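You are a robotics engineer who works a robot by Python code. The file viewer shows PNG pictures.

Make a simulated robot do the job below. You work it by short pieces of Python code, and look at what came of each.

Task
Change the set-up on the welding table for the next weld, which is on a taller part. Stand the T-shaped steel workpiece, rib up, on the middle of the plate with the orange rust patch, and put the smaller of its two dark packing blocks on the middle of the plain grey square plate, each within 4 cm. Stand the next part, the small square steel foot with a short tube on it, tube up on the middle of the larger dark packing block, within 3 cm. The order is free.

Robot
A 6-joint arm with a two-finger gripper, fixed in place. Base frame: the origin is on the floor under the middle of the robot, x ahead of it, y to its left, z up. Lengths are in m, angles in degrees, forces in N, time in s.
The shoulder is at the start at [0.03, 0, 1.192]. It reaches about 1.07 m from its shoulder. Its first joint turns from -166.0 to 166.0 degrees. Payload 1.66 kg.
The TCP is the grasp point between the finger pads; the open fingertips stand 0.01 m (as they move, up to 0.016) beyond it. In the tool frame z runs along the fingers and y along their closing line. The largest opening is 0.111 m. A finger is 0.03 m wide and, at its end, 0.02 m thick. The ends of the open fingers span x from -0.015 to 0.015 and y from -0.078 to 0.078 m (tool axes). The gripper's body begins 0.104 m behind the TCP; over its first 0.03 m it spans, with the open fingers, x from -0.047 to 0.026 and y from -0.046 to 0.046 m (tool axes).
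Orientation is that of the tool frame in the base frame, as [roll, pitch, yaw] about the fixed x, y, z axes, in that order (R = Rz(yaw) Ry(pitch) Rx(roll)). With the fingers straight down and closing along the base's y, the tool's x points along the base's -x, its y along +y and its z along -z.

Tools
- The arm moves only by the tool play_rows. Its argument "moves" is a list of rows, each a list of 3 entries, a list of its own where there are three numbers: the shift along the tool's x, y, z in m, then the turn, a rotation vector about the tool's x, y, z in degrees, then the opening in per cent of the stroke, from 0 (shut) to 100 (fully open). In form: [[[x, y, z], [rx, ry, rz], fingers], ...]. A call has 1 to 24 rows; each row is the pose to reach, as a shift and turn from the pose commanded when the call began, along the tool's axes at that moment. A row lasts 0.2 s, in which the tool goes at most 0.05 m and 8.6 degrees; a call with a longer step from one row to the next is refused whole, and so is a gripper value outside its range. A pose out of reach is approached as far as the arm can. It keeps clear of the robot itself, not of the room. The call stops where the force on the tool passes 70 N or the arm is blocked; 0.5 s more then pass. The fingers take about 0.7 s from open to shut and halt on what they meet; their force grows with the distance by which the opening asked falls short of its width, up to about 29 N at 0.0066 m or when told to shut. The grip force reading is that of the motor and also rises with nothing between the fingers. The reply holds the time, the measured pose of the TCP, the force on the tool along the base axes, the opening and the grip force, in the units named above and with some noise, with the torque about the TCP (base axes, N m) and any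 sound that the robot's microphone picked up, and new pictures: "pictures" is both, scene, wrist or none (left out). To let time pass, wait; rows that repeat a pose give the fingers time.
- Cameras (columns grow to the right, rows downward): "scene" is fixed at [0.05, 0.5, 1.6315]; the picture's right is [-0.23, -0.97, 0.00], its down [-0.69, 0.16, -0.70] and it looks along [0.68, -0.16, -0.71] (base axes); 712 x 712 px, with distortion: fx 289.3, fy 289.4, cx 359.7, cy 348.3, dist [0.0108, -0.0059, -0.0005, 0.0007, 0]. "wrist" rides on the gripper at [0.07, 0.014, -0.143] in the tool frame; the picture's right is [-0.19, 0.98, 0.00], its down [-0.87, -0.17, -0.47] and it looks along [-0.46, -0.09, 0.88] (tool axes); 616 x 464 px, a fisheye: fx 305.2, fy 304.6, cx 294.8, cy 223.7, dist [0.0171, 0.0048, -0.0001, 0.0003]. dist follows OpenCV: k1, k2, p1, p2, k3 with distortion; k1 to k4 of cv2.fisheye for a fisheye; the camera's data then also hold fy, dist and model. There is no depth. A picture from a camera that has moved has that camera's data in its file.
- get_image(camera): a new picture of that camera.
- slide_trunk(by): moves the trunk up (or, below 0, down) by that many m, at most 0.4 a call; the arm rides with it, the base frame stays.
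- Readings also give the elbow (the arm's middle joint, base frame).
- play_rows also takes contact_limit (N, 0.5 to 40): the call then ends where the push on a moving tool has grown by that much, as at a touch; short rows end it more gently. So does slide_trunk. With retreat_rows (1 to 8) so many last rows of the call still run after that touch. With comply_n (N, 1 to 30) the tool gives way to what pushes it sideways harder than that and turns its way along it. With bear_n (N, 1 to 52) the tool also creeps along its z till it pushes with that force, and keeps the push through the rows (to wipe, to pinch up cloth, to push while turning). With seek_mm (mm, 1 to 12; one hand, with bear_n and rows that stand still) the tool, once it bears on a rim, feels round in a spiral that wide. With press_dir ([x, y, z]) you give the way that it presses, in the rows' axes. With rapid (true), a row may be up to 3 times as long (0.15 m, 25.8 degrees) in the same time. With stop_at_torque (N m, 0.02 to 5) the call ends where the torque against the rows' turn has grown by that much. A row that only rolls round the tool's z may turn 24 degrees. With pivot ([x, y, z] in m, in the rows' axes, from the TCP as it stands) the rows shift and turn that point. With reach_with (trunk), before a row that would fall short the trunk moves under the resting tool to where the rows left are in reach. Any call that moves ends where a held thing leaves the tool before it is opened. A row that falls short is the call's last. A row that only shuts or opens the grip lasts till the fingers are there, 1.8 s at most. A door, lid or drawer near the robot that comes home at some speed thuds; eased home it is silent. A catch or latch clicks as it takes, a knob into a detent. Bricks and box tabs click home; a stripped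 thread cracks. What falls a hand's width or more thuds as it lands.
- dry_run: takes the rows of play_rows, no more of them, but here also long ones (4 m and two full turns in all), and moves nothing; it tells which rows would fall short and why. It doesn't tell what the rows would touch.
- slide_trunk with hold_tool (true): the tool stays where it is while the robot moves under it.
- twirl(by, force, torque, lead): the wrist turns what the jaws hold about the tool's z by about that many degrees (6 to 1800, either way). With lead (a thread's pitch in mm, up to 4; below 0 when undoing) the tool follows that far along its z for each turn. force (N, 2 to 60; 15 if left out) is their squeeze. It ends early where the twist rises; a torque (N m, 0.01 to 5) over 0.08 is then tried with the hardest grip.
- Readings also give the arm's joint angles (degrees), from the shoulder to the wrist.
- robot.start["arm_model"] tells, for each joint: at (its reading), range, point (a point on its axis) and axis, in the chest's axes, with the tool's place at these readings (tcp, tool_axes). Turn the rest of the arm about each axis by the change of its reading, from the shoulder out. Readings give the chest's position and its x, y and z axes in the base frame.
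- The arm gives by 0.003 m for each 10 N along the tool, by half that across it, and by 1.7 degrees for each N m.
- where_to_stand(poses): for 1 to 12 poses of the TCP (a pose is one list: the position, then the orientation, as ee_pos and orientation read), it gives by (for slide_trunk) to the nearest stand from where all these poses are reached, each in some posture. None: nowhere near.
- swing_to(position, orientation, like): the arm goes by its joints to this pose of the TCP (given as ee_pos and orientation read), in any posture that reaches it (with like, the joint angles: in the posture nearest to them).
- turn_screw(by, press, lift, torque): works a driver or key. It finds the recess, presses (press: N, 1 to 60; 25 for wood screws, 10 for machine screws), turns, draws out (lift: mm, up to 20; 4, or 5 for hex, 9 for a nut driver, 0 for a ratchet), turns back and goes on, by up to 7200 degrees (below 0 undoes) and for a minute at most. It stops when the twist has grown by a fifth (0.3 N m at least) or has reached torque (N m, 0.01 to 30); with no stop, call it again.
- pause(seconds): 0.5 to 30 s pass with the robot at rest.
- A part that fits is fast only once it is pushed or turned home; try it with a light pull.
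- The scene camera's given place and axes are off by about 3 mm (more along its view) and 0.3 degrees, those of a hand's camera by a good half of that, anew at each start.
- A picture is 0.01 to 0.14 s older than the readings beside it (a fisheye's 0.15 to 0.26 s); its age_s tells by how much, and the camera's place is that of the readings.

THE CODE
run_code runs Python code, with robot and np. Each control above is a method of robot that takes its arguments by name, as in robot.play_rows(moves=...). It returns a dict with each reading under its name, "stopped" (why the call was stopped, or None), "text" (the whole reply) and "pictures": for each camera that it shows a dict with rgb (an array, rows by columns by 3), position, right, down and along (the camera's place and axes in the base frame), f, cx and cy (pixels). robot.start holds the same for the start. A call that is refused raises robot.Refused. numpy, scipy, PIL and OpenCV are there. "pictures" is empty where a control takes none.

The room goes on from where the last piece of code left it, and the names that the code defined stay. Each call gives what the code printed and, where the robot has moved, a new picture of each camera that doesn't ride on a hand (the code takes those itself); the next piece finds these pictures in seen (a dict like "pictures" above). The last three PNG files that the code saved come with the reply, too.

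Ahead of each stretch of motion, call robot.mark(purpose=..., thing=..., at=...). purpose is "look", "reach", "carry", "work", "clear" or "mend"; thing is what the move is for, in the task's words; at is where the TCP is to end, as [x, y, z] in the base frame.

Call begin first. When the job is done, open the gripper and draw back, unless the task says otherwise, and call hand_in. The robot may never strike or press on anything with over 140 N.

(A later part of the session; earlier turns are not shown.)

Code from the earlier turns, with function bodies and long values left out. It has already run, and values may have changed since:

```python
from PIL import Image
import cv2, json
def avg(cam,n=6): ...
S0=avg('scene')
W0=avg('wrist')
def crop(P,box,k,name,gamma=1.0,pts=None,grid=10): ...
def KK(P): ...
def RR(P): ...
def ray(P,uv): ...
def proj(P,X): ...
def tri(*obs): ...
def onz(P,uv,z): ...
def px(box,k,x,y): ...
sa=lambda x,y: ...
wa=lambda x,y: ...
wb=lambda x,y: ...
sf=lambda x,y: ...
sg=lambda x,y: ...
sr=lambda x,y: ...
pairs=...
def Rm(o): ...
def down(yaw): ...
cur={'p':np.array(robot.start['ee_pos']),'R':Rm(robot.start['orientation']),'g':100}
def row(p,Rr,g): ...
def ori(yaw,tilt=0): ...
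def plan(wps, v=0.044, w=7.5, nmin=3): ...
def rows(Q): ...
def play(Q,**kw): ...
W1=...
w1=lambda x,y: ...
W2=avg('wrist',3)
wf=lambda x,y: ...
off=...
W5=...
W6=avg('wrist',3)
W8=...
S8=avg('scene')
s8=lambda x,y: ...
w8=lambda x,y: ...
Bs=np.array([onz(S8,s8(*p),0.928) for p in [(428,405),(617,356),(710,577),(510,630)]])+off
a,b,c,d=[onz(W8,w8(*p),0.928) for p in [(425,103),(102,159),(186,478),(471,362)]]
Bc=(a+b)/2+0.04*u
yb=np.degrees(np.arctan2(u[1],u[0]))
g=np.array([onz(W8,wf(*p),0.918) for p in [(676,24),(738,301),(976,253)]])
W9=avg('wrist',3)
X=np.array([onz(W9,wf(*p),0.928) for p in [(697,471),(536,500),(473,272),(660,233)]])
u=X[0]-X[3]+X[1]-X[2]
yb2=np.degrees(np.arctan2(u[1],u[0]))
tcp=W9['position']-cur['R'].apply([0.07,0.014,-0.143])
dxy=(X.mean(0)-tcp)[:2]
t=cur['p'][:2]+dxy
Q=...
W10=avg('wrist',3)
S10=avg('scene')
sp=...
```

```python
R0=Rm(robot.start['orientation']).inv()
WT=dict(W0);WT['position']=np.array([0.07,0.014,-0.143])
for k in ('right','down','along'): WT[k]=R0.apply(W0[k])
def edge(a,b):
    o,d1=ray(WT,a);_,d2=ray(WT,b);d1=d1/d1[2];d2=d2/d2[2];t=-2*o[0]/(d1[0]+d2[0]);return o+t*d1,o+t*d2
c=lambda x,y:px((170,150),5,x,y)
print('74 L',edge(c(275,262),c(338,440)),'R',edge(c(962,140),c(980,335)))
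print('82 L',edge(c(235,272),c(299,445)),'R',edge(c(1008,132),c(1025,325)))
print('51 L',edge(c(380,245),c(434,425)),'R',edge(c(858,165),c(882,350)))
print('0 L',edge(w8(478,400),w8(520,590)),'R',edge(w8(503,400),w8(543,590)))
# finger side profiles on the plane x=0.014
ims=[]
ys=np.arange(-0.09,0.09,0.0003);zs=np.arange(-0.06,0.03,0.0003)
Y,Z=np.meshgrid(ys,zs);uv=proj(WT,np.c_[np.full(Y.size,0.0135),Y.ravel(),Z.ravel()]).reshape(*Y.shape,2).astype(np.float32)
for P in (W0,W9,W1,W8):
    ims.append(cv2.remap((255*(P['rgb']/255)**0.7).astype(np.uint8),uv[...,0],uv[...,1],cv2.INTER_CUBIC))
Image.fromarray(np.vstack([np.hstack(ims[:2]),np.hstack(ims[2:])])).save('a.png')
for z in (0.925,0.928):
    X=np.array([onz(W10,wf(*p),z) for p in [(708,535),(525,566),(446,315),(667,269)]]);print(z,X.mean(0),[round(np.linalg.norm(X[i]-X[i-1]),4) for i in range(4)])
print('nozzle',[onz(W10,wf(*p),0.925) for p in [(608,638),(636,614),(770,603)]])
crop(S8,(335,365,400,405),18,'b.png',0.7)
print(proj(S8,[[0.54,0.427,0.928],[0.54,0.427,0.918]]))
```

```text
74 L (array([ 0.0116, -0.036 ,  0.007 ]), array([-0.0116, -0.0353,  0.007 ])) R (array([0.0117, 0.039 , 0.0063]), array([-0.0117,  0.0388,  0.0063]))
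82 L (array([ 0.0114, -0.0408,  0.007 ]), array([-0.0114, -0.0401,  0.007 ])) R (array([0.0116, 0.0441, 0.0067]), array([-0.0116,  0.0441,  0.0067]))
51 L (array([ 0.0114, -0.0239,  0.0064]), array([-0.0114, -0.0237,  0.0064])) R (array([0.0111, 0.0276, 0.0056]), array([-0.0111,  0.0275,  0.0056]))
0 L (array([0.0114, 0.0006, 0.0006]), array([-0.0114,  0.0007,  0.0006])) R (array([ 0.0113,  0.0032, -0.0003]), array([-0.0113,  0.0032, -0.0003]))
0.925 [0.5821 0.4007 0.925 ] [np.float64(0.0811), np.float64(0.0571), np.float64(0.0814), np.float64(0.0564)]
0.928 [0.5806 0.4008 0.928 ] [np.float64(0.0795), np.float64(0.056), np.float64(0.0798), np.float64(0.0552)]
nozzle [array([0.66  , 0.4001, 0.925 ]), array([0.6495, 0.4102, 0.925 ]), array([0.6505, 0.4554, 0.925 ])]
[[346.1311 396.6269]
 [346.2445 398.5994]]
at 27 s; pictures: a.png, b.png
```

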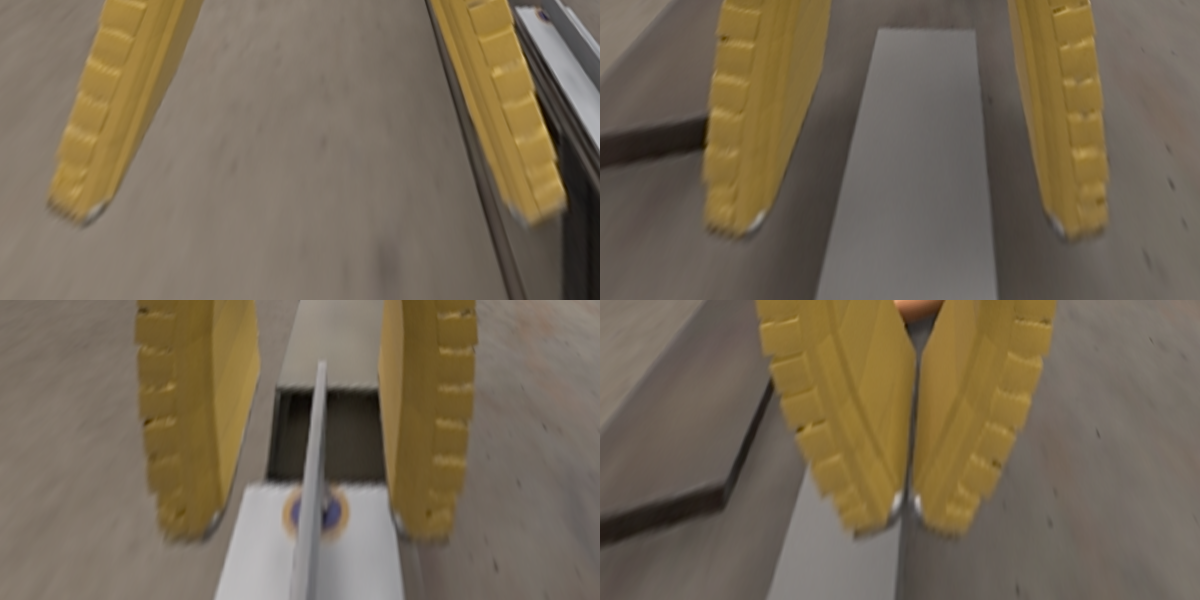

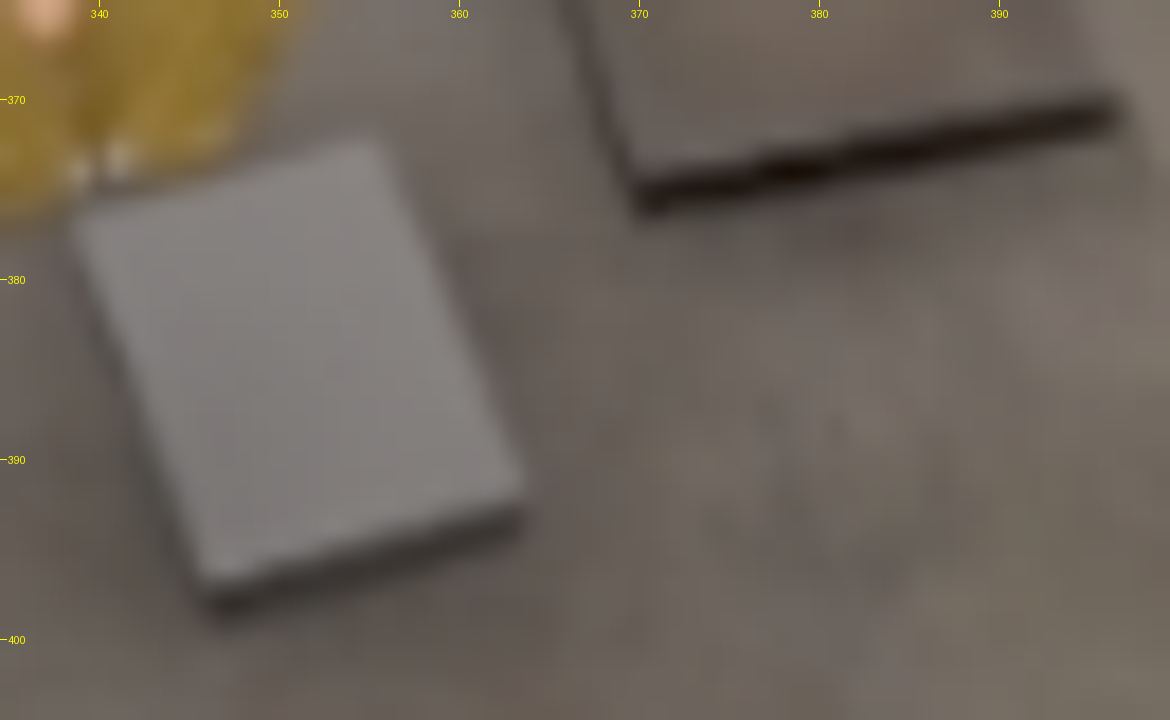

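```python
p0=cur['p'].copy();p1=p0+[0.0005,-0.002,-0.0007]
Gp=np.array([0.4855,0.547,0.9355])
robot.mark(purpose='mend',thing='smaller dark packing block',at=p1.tolist())
r=play(np.array([[*p1,yb,0,60],[*p1,yb,0,0]]),pictures='wrist')
W11=r['pictures']['wrist'];crop(W11,(195,115,405,300),5,'a.png',0.8)
if 0.05<r['finger_gap']<0.058:
    robot.mark(purpose='carry',thing='smaller dark packing block',at=Gp.tolist())
    Q=plan([([p1[0],p1[1],0.946],yb,0,0),([p1[0]-0.012,p1[1]+0.019,0.946],yb+0.5,0,0),([Gp[0],Gp[1],0.945],11,0,0)],v=0.02)
    Q=np.vstack([[p1[0],p1[1],p1[2]+0.002,yb,0,0],Q]);print(Q)
    r=play(Q,pictures='wrist')
    W12=r['pictures']['wrist'];crop(W12,(195,115,405,300),5,'b.png',0.8)
    if not r['stopped'] and r['finger_gap']>0.045:
        r=play(np.array([[Gp[0],Gp[1],z,11,0,0] for z in (0.941,0.938,0.936,0.934,0.932,0.930)]),contact_limit=7)
    W13=avg('wrist',2);crop(W13,(0,0,616,464),2,'w.png',0.8,grid=50)
```

```text
time_s: 28.3
ee_pos: [0.5777, 0.4014, 0.9308]
orientation: [-180.0, 0.1, -174.3]
ft_force: [0.1, 1.2, 5.6]
wrist_torque: [-0.08, 0.05, 0.0]
finger_gap: 0.0542
grip_force: 28.4
joint angles: [-36.2, 56.4, 0.0, 129.1, -0.1, 90.0, 30.5]
elbow: [0.2828, 0.1825, 1.3997]
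joints allow a turn about the tool's z of: [140.0, -200.0]
trunk travel left (down, up): [-0.189, 0.401]
chest position: [-0.0006, 0.0003, 1.1919]
chest axes: [[1.0, 0.0, 0.0003], [0.0, 1.0, 0.0002], [-0.0003, -0.0002, 1.0]]
[[ 0.5789  0.3999  0.932   5.6193  0.      0.    ]
 [ 0.5787  0.4002  0.9349  5.6263  0.      0.    ]
 [ 0.5757  0.405   0.9448  5.7532  0.      0.    ]
 [ 0.5656  0.4208  0.9459  6.2579  0.      0.    ]
 [ 0.5555  0.4368  0.9458  6.842   0.      0.    ]
 [ 0.5453  0.4528  0.9457  7.4367  0.      0.    ]
 [ 0.5352  0.4688  0.9456  8.0365  0.      0.    ]
 [ 0.525   0.4848  0.9455  8.6393  0.      0.    ]
 [ 0.5149  0.5008  0.9454  9.2443  0.      0.    ]
 [ 0.5047  0.5168  0.9452  9.8509  0.      0.    ]
 [ 0.4945  0.5328  0.9451 10.4588  0.      0.    ]
 [ 0.4881  0.5429  0.945  10.8421  0.      0.    ]
 [ 0.4855  0.547   0.945  11.      0.      0.    ]]
time_s: 31.3
ee_pos: [0.4856, 0.5481, 0.9436]
orientation: [179.9, 0.2, -169.2]
ft_force: [0.8, -0.4, -5.5]
wrist_torque: [-0.04, -0.02, 0.02]
finger_gap: 0.053
grip_force: 27.5
joint angles: [-50.2, 59.3, 0.0, 123.1, 0.0, 89.9, 39.4]
elbow: [0.2377, 0.2458, 1.3837]
joints allow a turn about the tool's z of: [130.0, -210.0]
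trunk travel left (down, up): [-0.189, 0.401]
chest position: [0.0023, -0.0003, 1.1909]
chest axes: [[1.0, 0.0, -0.0003], [0.0, 1.0, -0.0004], [0.0003, 0.0004, 1.0]]
time_s: 32.6
ee_pos: [0.485, 0.5479, 0.9397]
orientation: [180.0, 0.2, -169.2]
ft_force: [-0.5, 0.6, -4.8]
wrist_torque: [-0.06, 0.01, 0.02]
finger_gap: 0.0536
grip_force: 27.5
joint angles: [-50.2, 59.8, 0.0, 123.4, 0.0, 89.9, 39.4]
elbow: [0.2378, 0.2518, 1.3844]
joints allow a turn about the tool's z of: [130.0, -210.0]
trunk travel left (down, up): [-0.189, 0.401]
chest position: [0.0021, -0.0004, 1.1909]
chest axes: [[1.0, 0.0, -0.0002], [0.0, 1.0, -0.0003], [0.0002, 0.0003, 1.0]]
stopped in row 4: the force on the tool changed by as much as was asked; the commanded pose now lies on the row's line, as far along as the tool got
at 33 s; pictures: scene, a.png, b.png, w.png
```

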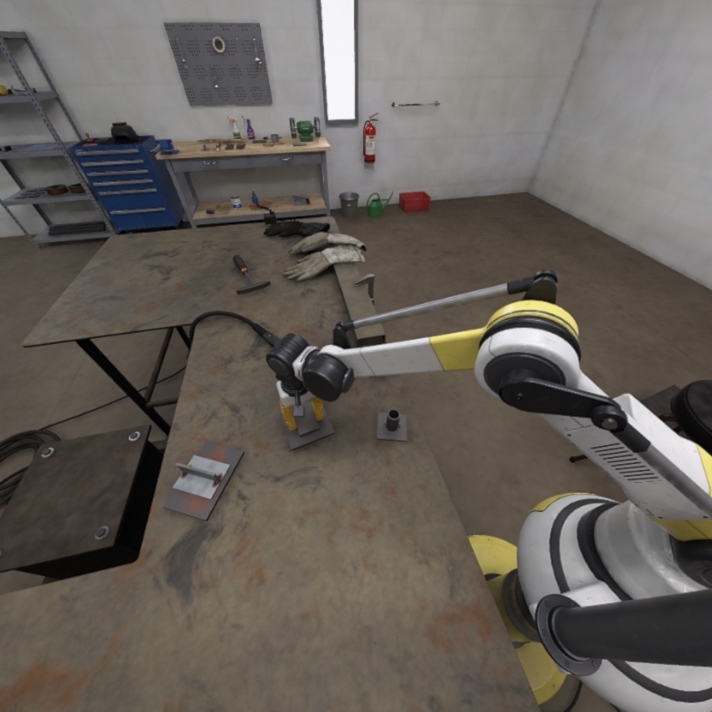

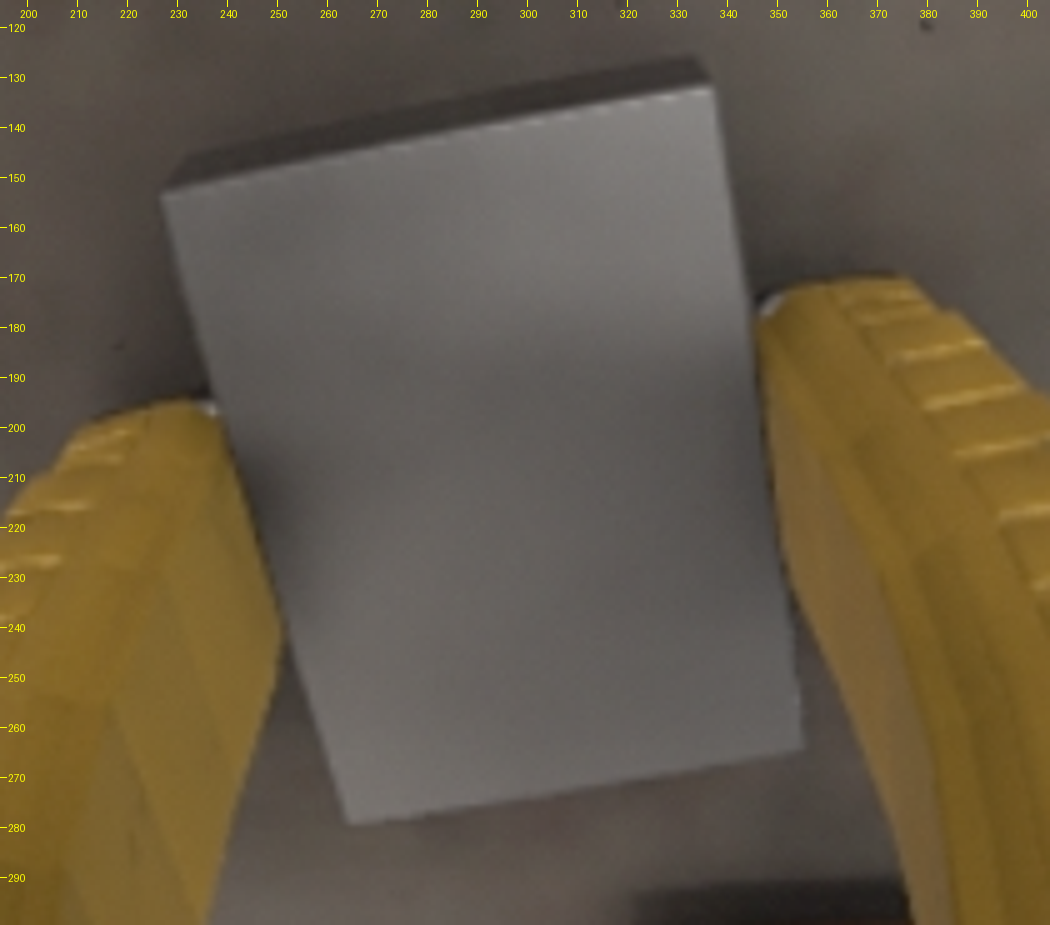

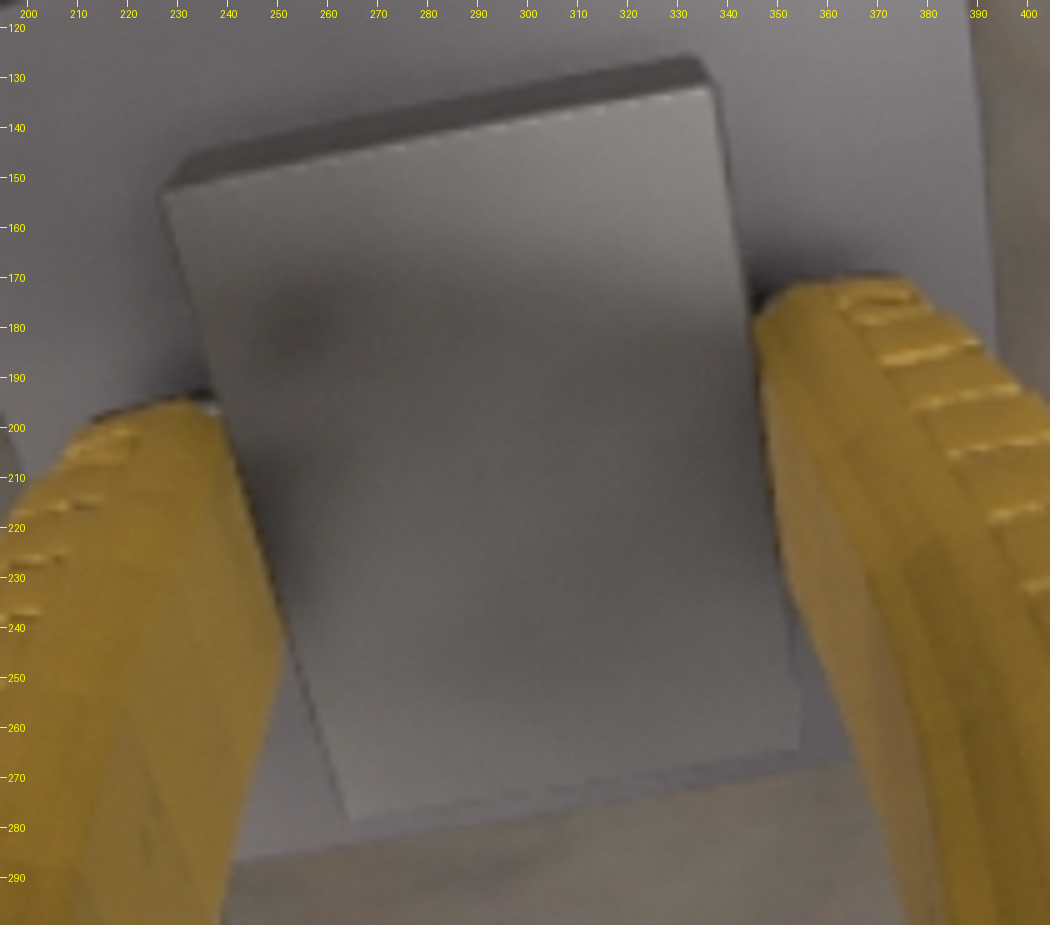

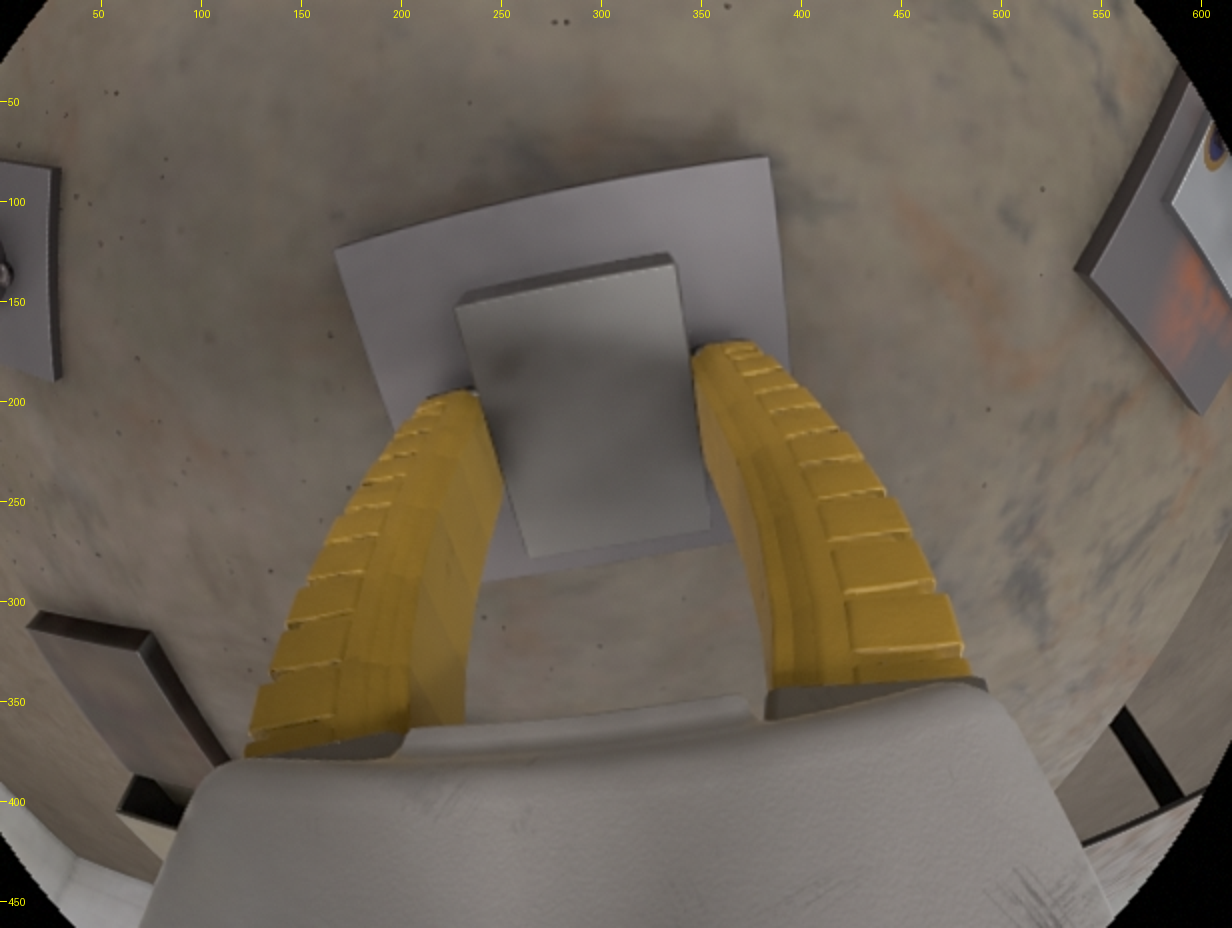

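```python
p0=cur['p'].copy()
robot.mark(purpose='clear',thing='smaller dark packing block',at=[0.48,0.535,1.0])
r=play(np.array([[p0[0],p0[1],p0[2]-0.001,11,0,0],[p0[0],p0[1],p0[2]-0.001,11,0,66]]))
Fg=np.array([0.4225,0.3195,0.957])
Q=plan([([p0[0],p0[1],1.05],11,0,66),([Fg[0],Fg[1]+0.01,1.055],-18,0,66),([Fg[0],Fg[1],1.018],-18,0,66)],v=0.04)
print(len(Q),Q);d=robot.dry_run(moves=rows(Q))['text'];print(d)
if 'every row' in d:
    robot.mark(purpose='reach',thing='small square steel foot with a short tube',at=Fg.tolist())
    r=play(Q)
    W14=avg('wrist',4);crop(W14,(0,0,616,464),2,'w.png',0.8,grid=50);print(W14['position'])
    S14=avg('scene');crop(S14,(270,390,345,460),13,'a.png',0.8)
```

```text
time_s: 33.4
ee_pos: [0.4858, 0.548, 0.938]
orientation: [180.0, 0.2, -169.2]
ft_force: [-0.3, -0.6, 0.9]
wrist_torque: [0.0, -0.04, -0.02]
finger_gap: 0.0733
grip_force: 0.7
joint angles: [-50.3, 59.9, 0.0, 123.5, 0.0, 89.9, 39.5]
elbow: [0.237, 0.2453, 1.378]
joints allow a turn about the tool's z of: [130.0, -210.0]
trunk travel left (down, up): [-0.189, 0.401]
chest position: [0.0019, -0.0007, 1.1909]
chest axes: [[1.0, 0.0, 0.0], [0.0, 1.0, 0.0], [0.0, 0.0, 1.0]]
11 [[  0.4849   0.5477   0.9481  10.9729   0.      66.    ]
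 [  0.4842   0.5452   0.9708  10.6463   0.      66.    ]
 [  0.4809   0.5337   1.0049   9.1095   0.      66.    ]
 [  0.4743   0.5105   1.0317   6.0367   0.      66.    ]
 [  0.4653   0.479    1.0469   1.8521   0.      66.    ]
 [  0.4554   0.4446   1.0523  -2.722    0.      66.    ]
 [  0.4455   0.4096   1.0524  -7.3315   0.      66.    ]
 [  0.4358   0.3748   1.0495 -11.8258   0.      66.    ]
 [  0.4269   0.341    1.0402 -15.9599   0.      66.    ]
 [  0.423    0.3234   1.0265 -17.7819   0.      66.    ]
 [  0.4225   0.3195   1.018  -18.       0.      66.    ]]
every row is in reach
time_s: 36.1
ee_pos: [0.4225, 0.3188, 1.0193]
orientation: [-179.9, 0.1, 162.0]
ft_force: [-0.2, -0.7, 0.5]
wrist_torque: [0.0, 0.0, 0.01]
finger_gap: 0.0733
grip_force: 1.3
joint angles: [-39.2, 27.5, 0.0, 137.6, -0.2, 90.0, 57.2]
elbow: [0.1634, 0.109, 1.5244]
joints allow a turn about the tool's z of: [110.0, -230.0]
trunk travel left (down, up): [-0.189, 0.401]
chest position: [0.0018, -0.0007, 1.1909]
chest axes: [[1.0, 0.0, 0.0001], [0.0, 1.0, 0.0], [-0.0001, 0.0, 1.0]]
[0.3605 0.3533 1.1605]
at 36 s; pictures: scene, w.png, a.png
```

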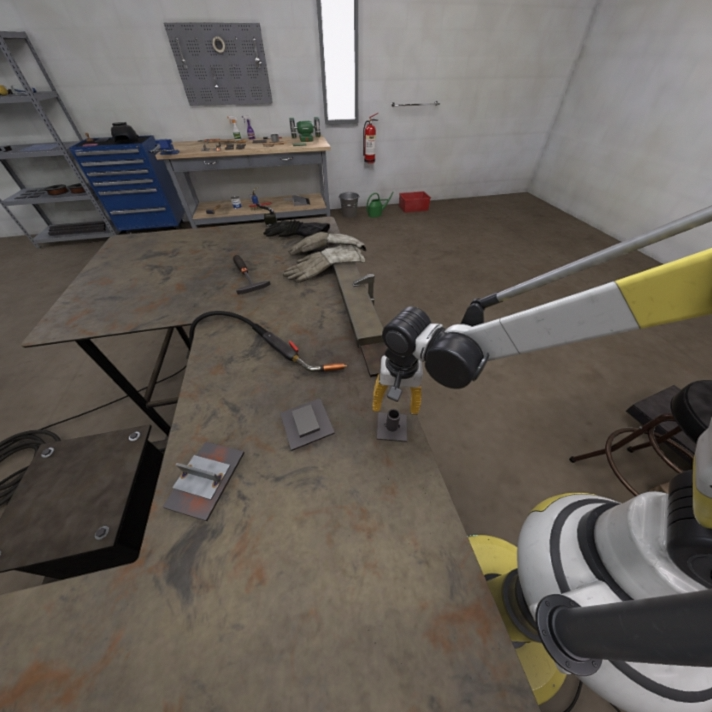

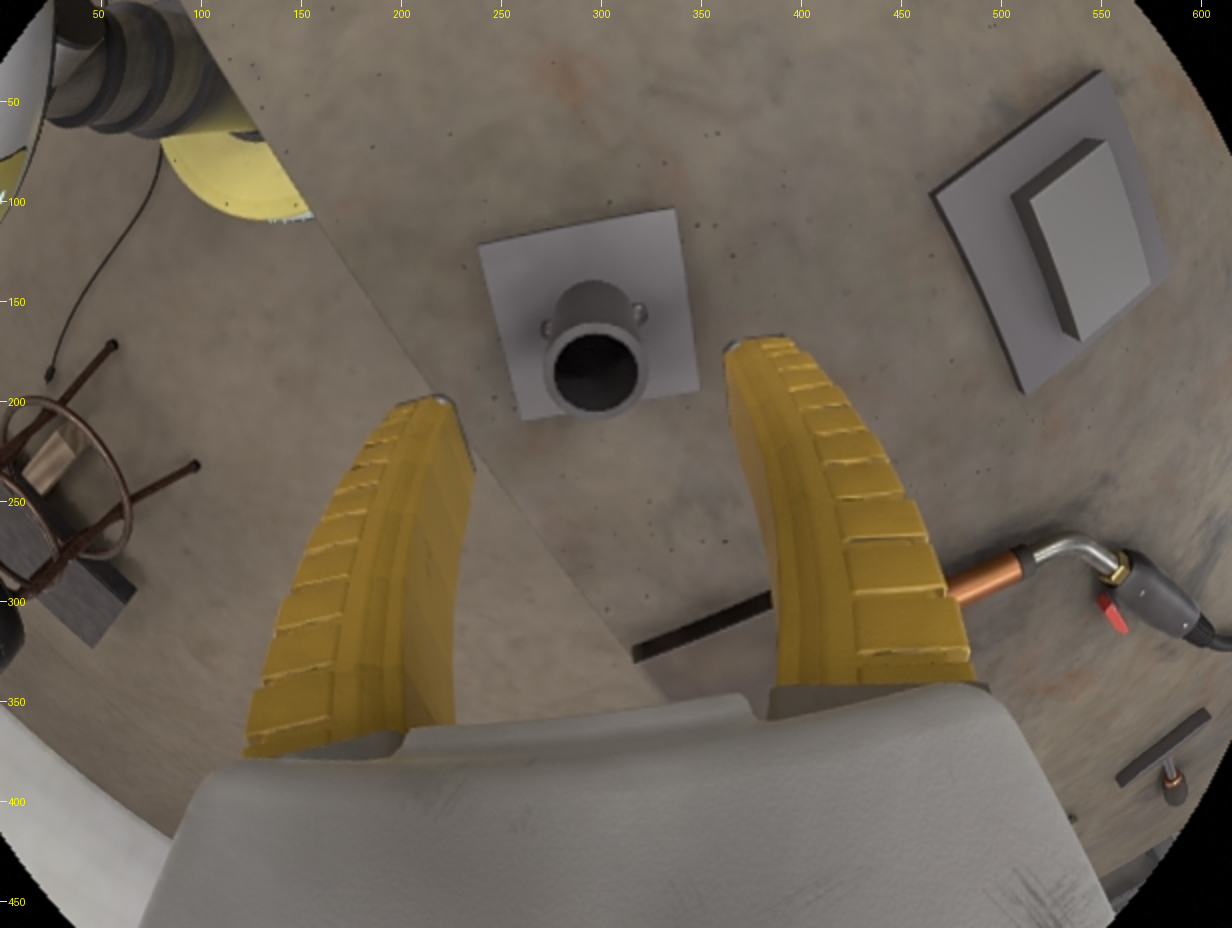

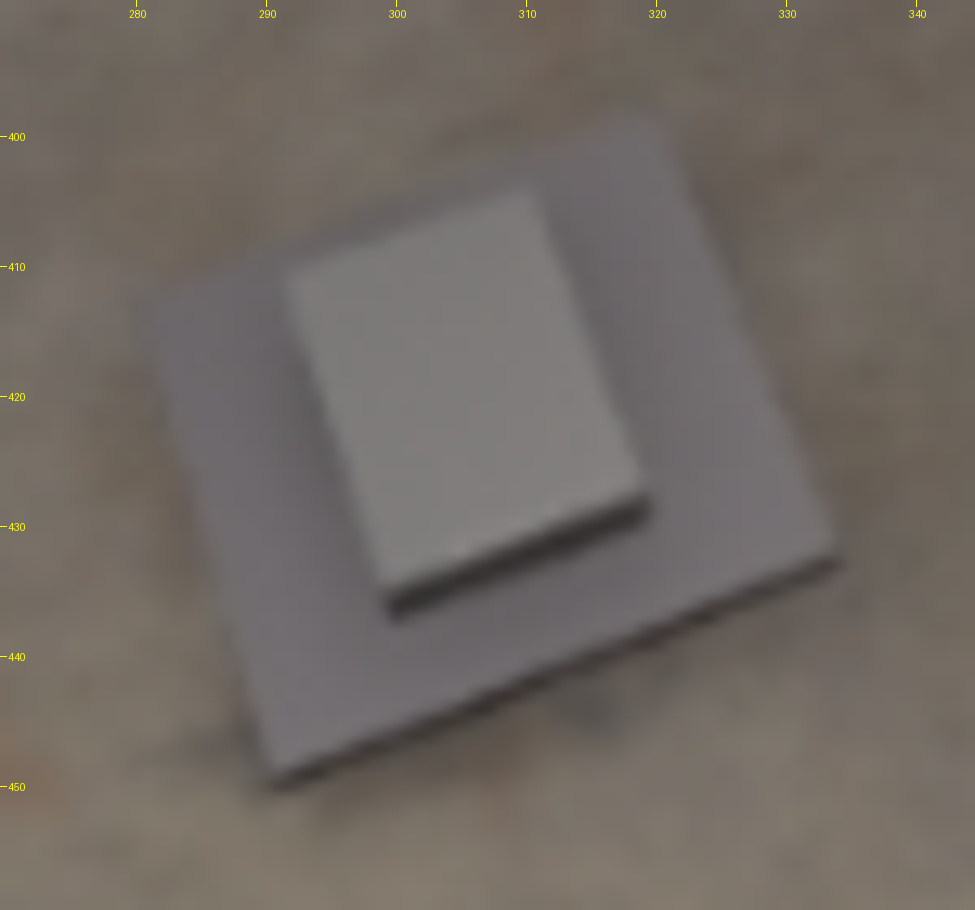

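```python
F=np.array([onz(W14,wf(*p),0.919) for p in [(479,246),(675,209),(699,390),(522,420)]]);print(F,F.mean(0))
tt=onz(W14,wf(596,372),0.979);print(tt)
tcp=W14['position']-cur['R'].apply([0.07,0.014,-0.143]);print(tcp)
c=(F.mean(0)+tt)/2-cur['R'].apply([0,0.0015,0]);dxy=(c-tcp)[:2];print(dxy)
Fg=np.array([*(cur['p'][:2]+dxy),0.958])
robot.mark(purpose='reach',thing='small square steel foot with a short tube',at=Fg.tolist())
Q=plan([(Fg,-18,0,58)],v=0.022)
q=Q[-1].copy();q[5]=0
r=play(np.vstack([Q,q]))
W15=avg('wrist',2);crop(W15,(0,0,616,464),2,'w.png',0.8,grid=50)
```

```text
[[0.3733 0.295  0.919 ]
 [0.3978 0.3695 0.919 ]
 [0.4722 0.3446 0.919 ]
 [0.4477 0.2699 0.919 ]] [0.4227 0.3198 0.919 ]
[0.423  0.3203 0.979 ]
[0.4227 0.3184 1.0175]
[-0.0004  0.0002]
time_s: 38.2
ee_pos: [0.4218, 0.3203, 0.9604]
orientation: [-179.9, -0.1, 162.0]
ft_force: [-1.4, 1.3, 3.9]
wrist_torque: [0.04, 0.0, -0.03]
finger_gap: 0.0262
grip_force: 31.3
joint angles: [-39.1, 35.2, 0.0, 146.3, 0.0, 90.2, 57.1]
elbow: [0.1974, 0.1359, 1.5001]
joints allow a turn about the tool's z of: [110.0, -230.0]
trunk travel left (down, up): [-0.189, 0.401]
chest position: [0.0004, -0.0011, 1.1922]
chest axes: [[1.0, 0.0, 0.0003], [0.0, 1.0, 0.0001], [-0.0003, -0.0001, 1.0]]
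at 38 s; pictures: scene, w.png
```

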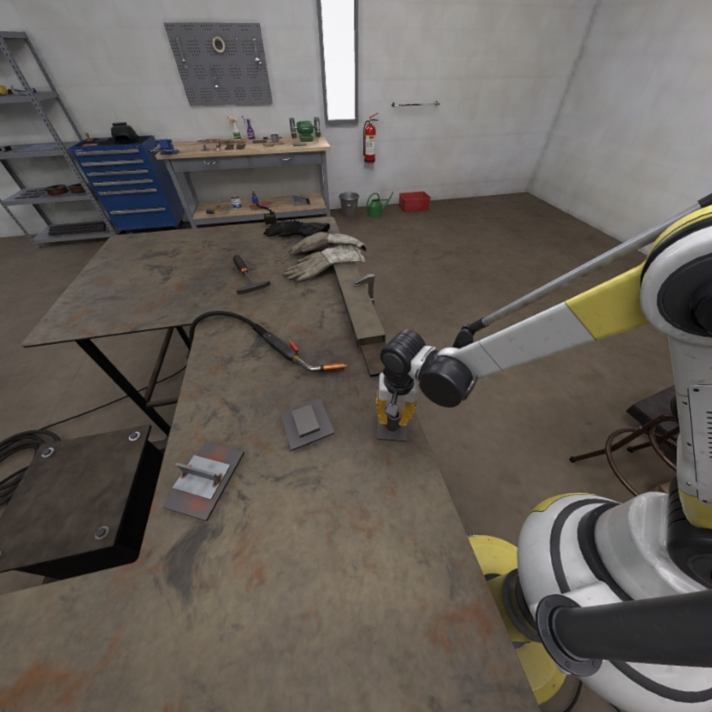

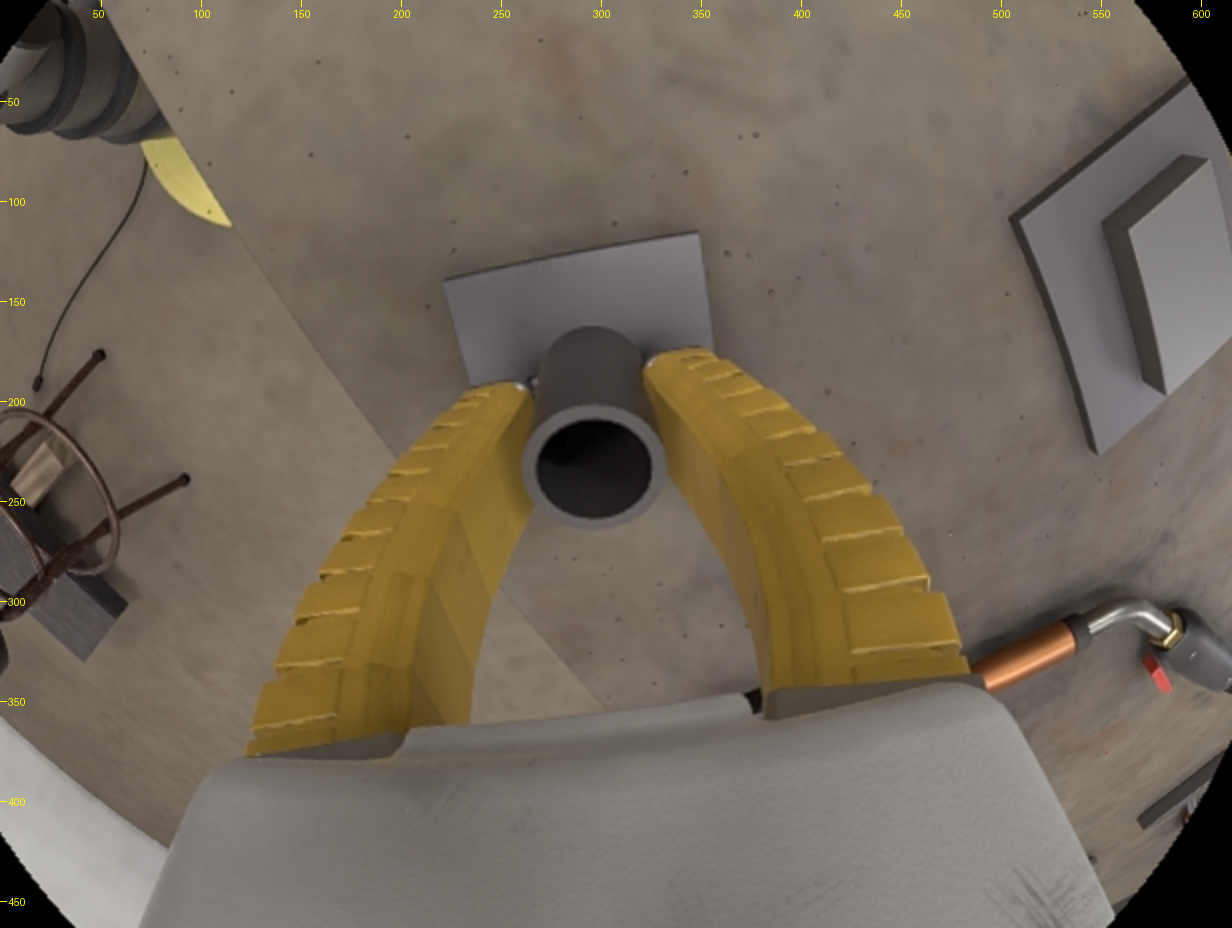

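```python
L=np.array([onz(W5,wf(*p),0.929) for p in [(719,183),(461,232),(548,539),(752,501)]]);print(L,L.mean(0))
Fp=np.array([L.mean(0)[0],L.mean(0)[1]-0.0015,0.974])
Q=plan([([Fg[0],Fg[1],1.002],-18,0,0),([Fg[0]+0.04,Fg[1],1.002],-15,0,0),([Fp[0]-0.005,Fp[1],1.002],0,0,0),([Fp[0],Fp[1],0.987],0,0,0)],v=0.026)
print(len(Q));d=robot.dry_run(moves=rows(Q))['text'];print(d)
if 'every row' in d:
    robot.mark(purpose='carry',thing='small square steel foot with a short tube',at=Fp.tolist())
    r=play(Q,pictures='wrist');crop(r['pictures']['wrist'],(0,0,616,464),2,'a.png',0.8,grid=50)
    if not r['stopped'] and r['finger_gap']>0.02:
        r=play(np.array([[Fp[0],Fp[1],z,0,0,0] for z in (0.983,0.980,0.978,0.976,0.974,0.972,0.970,0.968,0.966)]),contact_limit=6)
    W16=avg('wrist',2);crop(W16,(0,0,616,464),2,'w.png',0.8,grid=50)
```

```text
[[0.6051 0.3356 0.929 ]
 [0.6053 0.2475 0.929 ]
 [0.7345 0.249  0.929 ]
 [0.7321 0.3357 0.929 ]] [0.6693 0.2919 0.929 ]
14
every row is in reach
time_s: 41.4
ee_pos: [0.6702, 0.2878, 0.9854]
orientation: [-179.8, -0.3, 179.9]
ft_force: [-0.6, -0.4, -4.5]
wrist_torque: [0.01, -0.02, 0.0]
finger_gap: 0.024
grip_force: 32.8
joint angles: [-24.3, 54.4, 0.0, 120.2, -0.1, 90.3, 24.4]
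elbow: [0.3065, 0.1261, 1.41]
joints allow a turn about the tool's z of: [140.0, -190.0]
trunk travel left (down, up): [-0.189, 0.401]
chest position: [-0.0001, -0.0001, 1.1923]
chest axes: [[1.0, 0.0, -0.0003], [0.0, 1.0, 0.0], [0.0003, 0.0, 1.0]]
time_s: 43.2
ee_pos: [0.6694, 0.2915, 0.9767]
orientation: [-179.8, -0.3, 179.8]
ft_force: [0.3, 0.7, -1.7]
wrist_torque: [0.01, 0.05, -0.01]
finger_gap: 0.0248
grip_force: 31.3
joint angles: [-24.4, 55.3, 0.0, 121.0, -0.1, 90.3, 24.6]
elbow: [0.3098, 0.1285, 1.4056]
joints allow a turn about the tool's z of: [140.0, -190.0]
trunk travel left (down, up): [-0.189, 0.401]
chest position: [-0.0003, 0.0, 1.1923]
chest axes: [[1.0, 0.0, -0.0001], [0.0, 1.0, -0.0001], [0.0001, 0.0001, 1.0]]
stopped in row 6: the force on the tool changed by as much as was asked; the commanded pose now lies on the row's line, as far along as the tool got
at 43 s; pictures: scene, a.png, w.png
```

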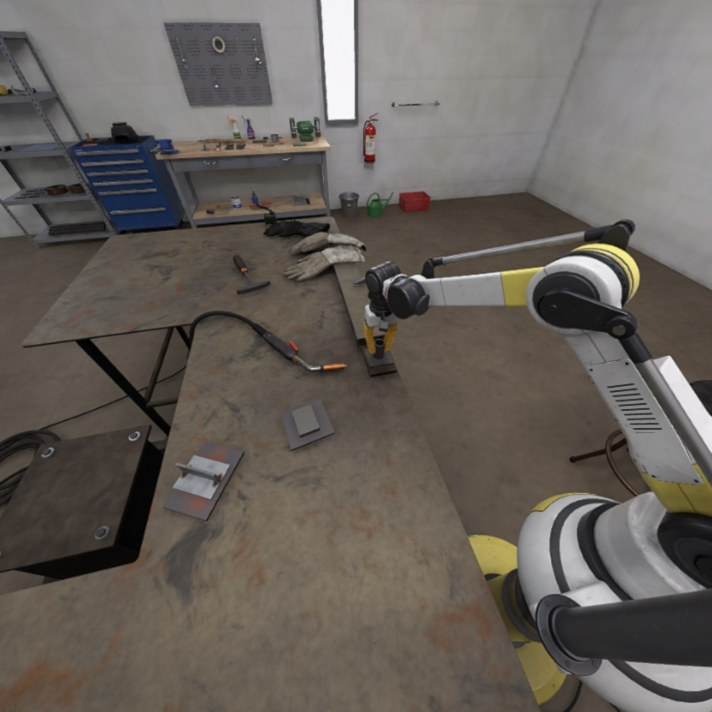

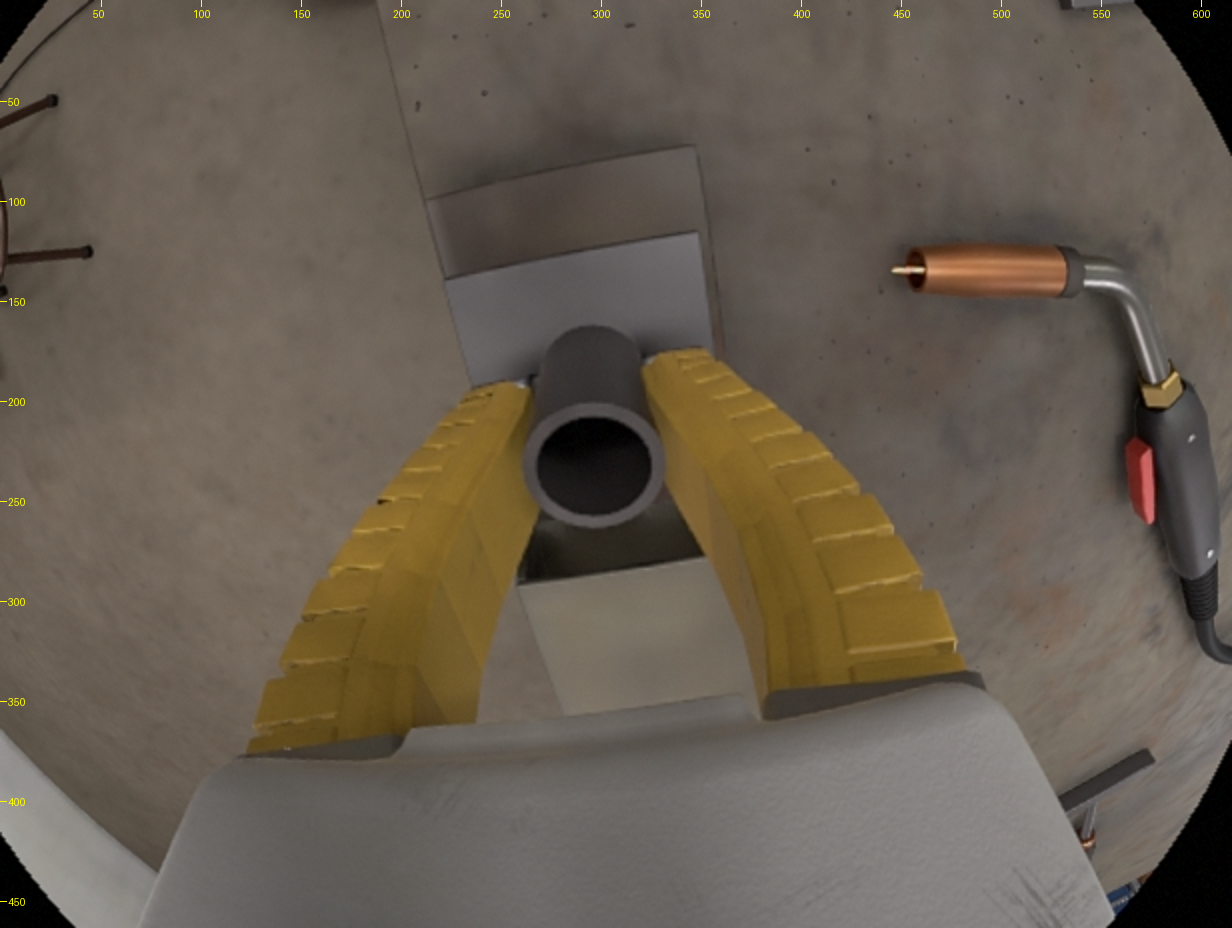

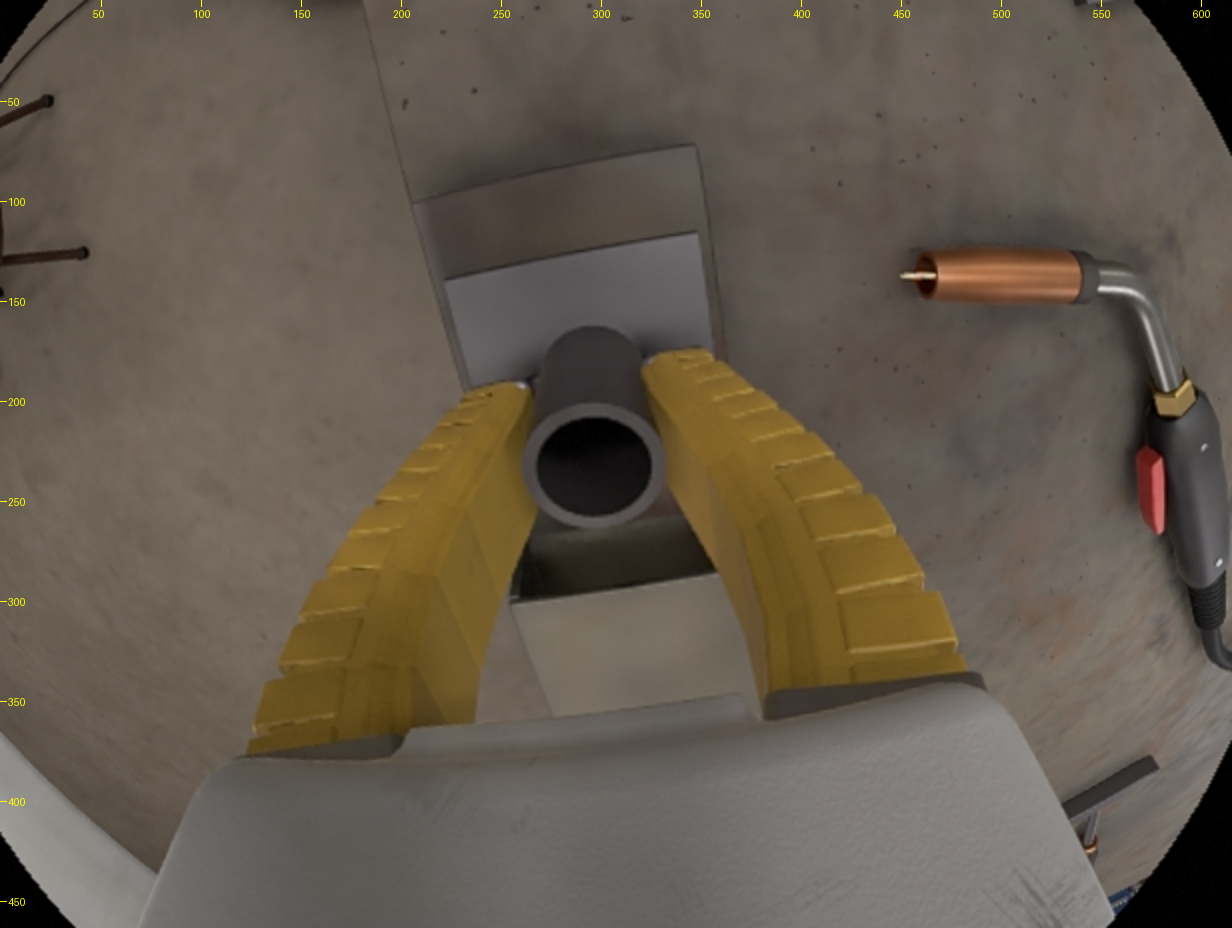

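```python
p0=cur['p'].copy();E=[0.58,0.19,1.13]
Q=plan([([p0[0],p0[1],1.09],0,0,100),(E,0,0,100)],v=0.04);Q[:,5]=100
Q=np.vstack([[*p0,0,0,70],Q])
d=robot.dry_run(moves=rows(Q))['text'];print(Q,d)
if 'every row' in d:
    robot.mark(purpose='clear',thing='small square steel foot with a short tube',at=E)
    r=play(Q)
    W17=avg('wrist',3);crop(W17,(0,0,616,464),2,'w.png',0.8,grid=50)
    S17=avg('scene');crop(S17,(150,290,450,540),4,'b.png',0.8,grid=0);crop(S17,(345,320,415,390),14,'a.png',0.6)
```

```text
[[  0.6694   0.2915   0.9767   0.       0.      70.    ]
 [  0.6692   0.2913   0.9866   0.       0.     100.    ]
 [  0.6672   0.289    1.0106   0.       0.     100.    ]
 [  0.6586   0.2793   1.0466   0.       0.     100.    ]
 [  0.6436   0.2622   1.0773   0.       0.     100.    ]
 [  0.6238   0.2397   1.1012   0.       0.     100.    ]
 [  0.6013   0.2141   1.1187   0.       0.     100.    ]
 [  0.5863   0.1971   1.127    0.       0.     100.    ]
 [  0.58     0.19     1.13     0.       0.     100.    ]] every row is in reach
time_s: 46.1
ee_pos: [0.5813, 0.1894, 1.1294]
orientation: [-179.9, -0.2, 179.8]
ft_force: [-0.2, 0.1, -0.4]
wrist_torque: [0.0, 0.02, -0.01]
finger_gap: 0.1108
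grip_force: 0.1
joint angles: [-19.0, 27.0, 0.0, 115.2, 0.0, 90.1, 19.2]
elbow: [0.1906, 0.0536, 1.5246]
joints allow a turn about the tool's z of: [150.0, -190.0]
trunk travel left (down, up): [-0.189, 0.401]
chest position: [-0.0003, -0.0001, 1.1923]
chest axes: [[1.0, 0.0, -0.0001], [0.0, 1.0, 0.0], [0.0001, 0.0, 1.0]]
at 46 s; pictures: scene, w.png, b.png, a.png
```

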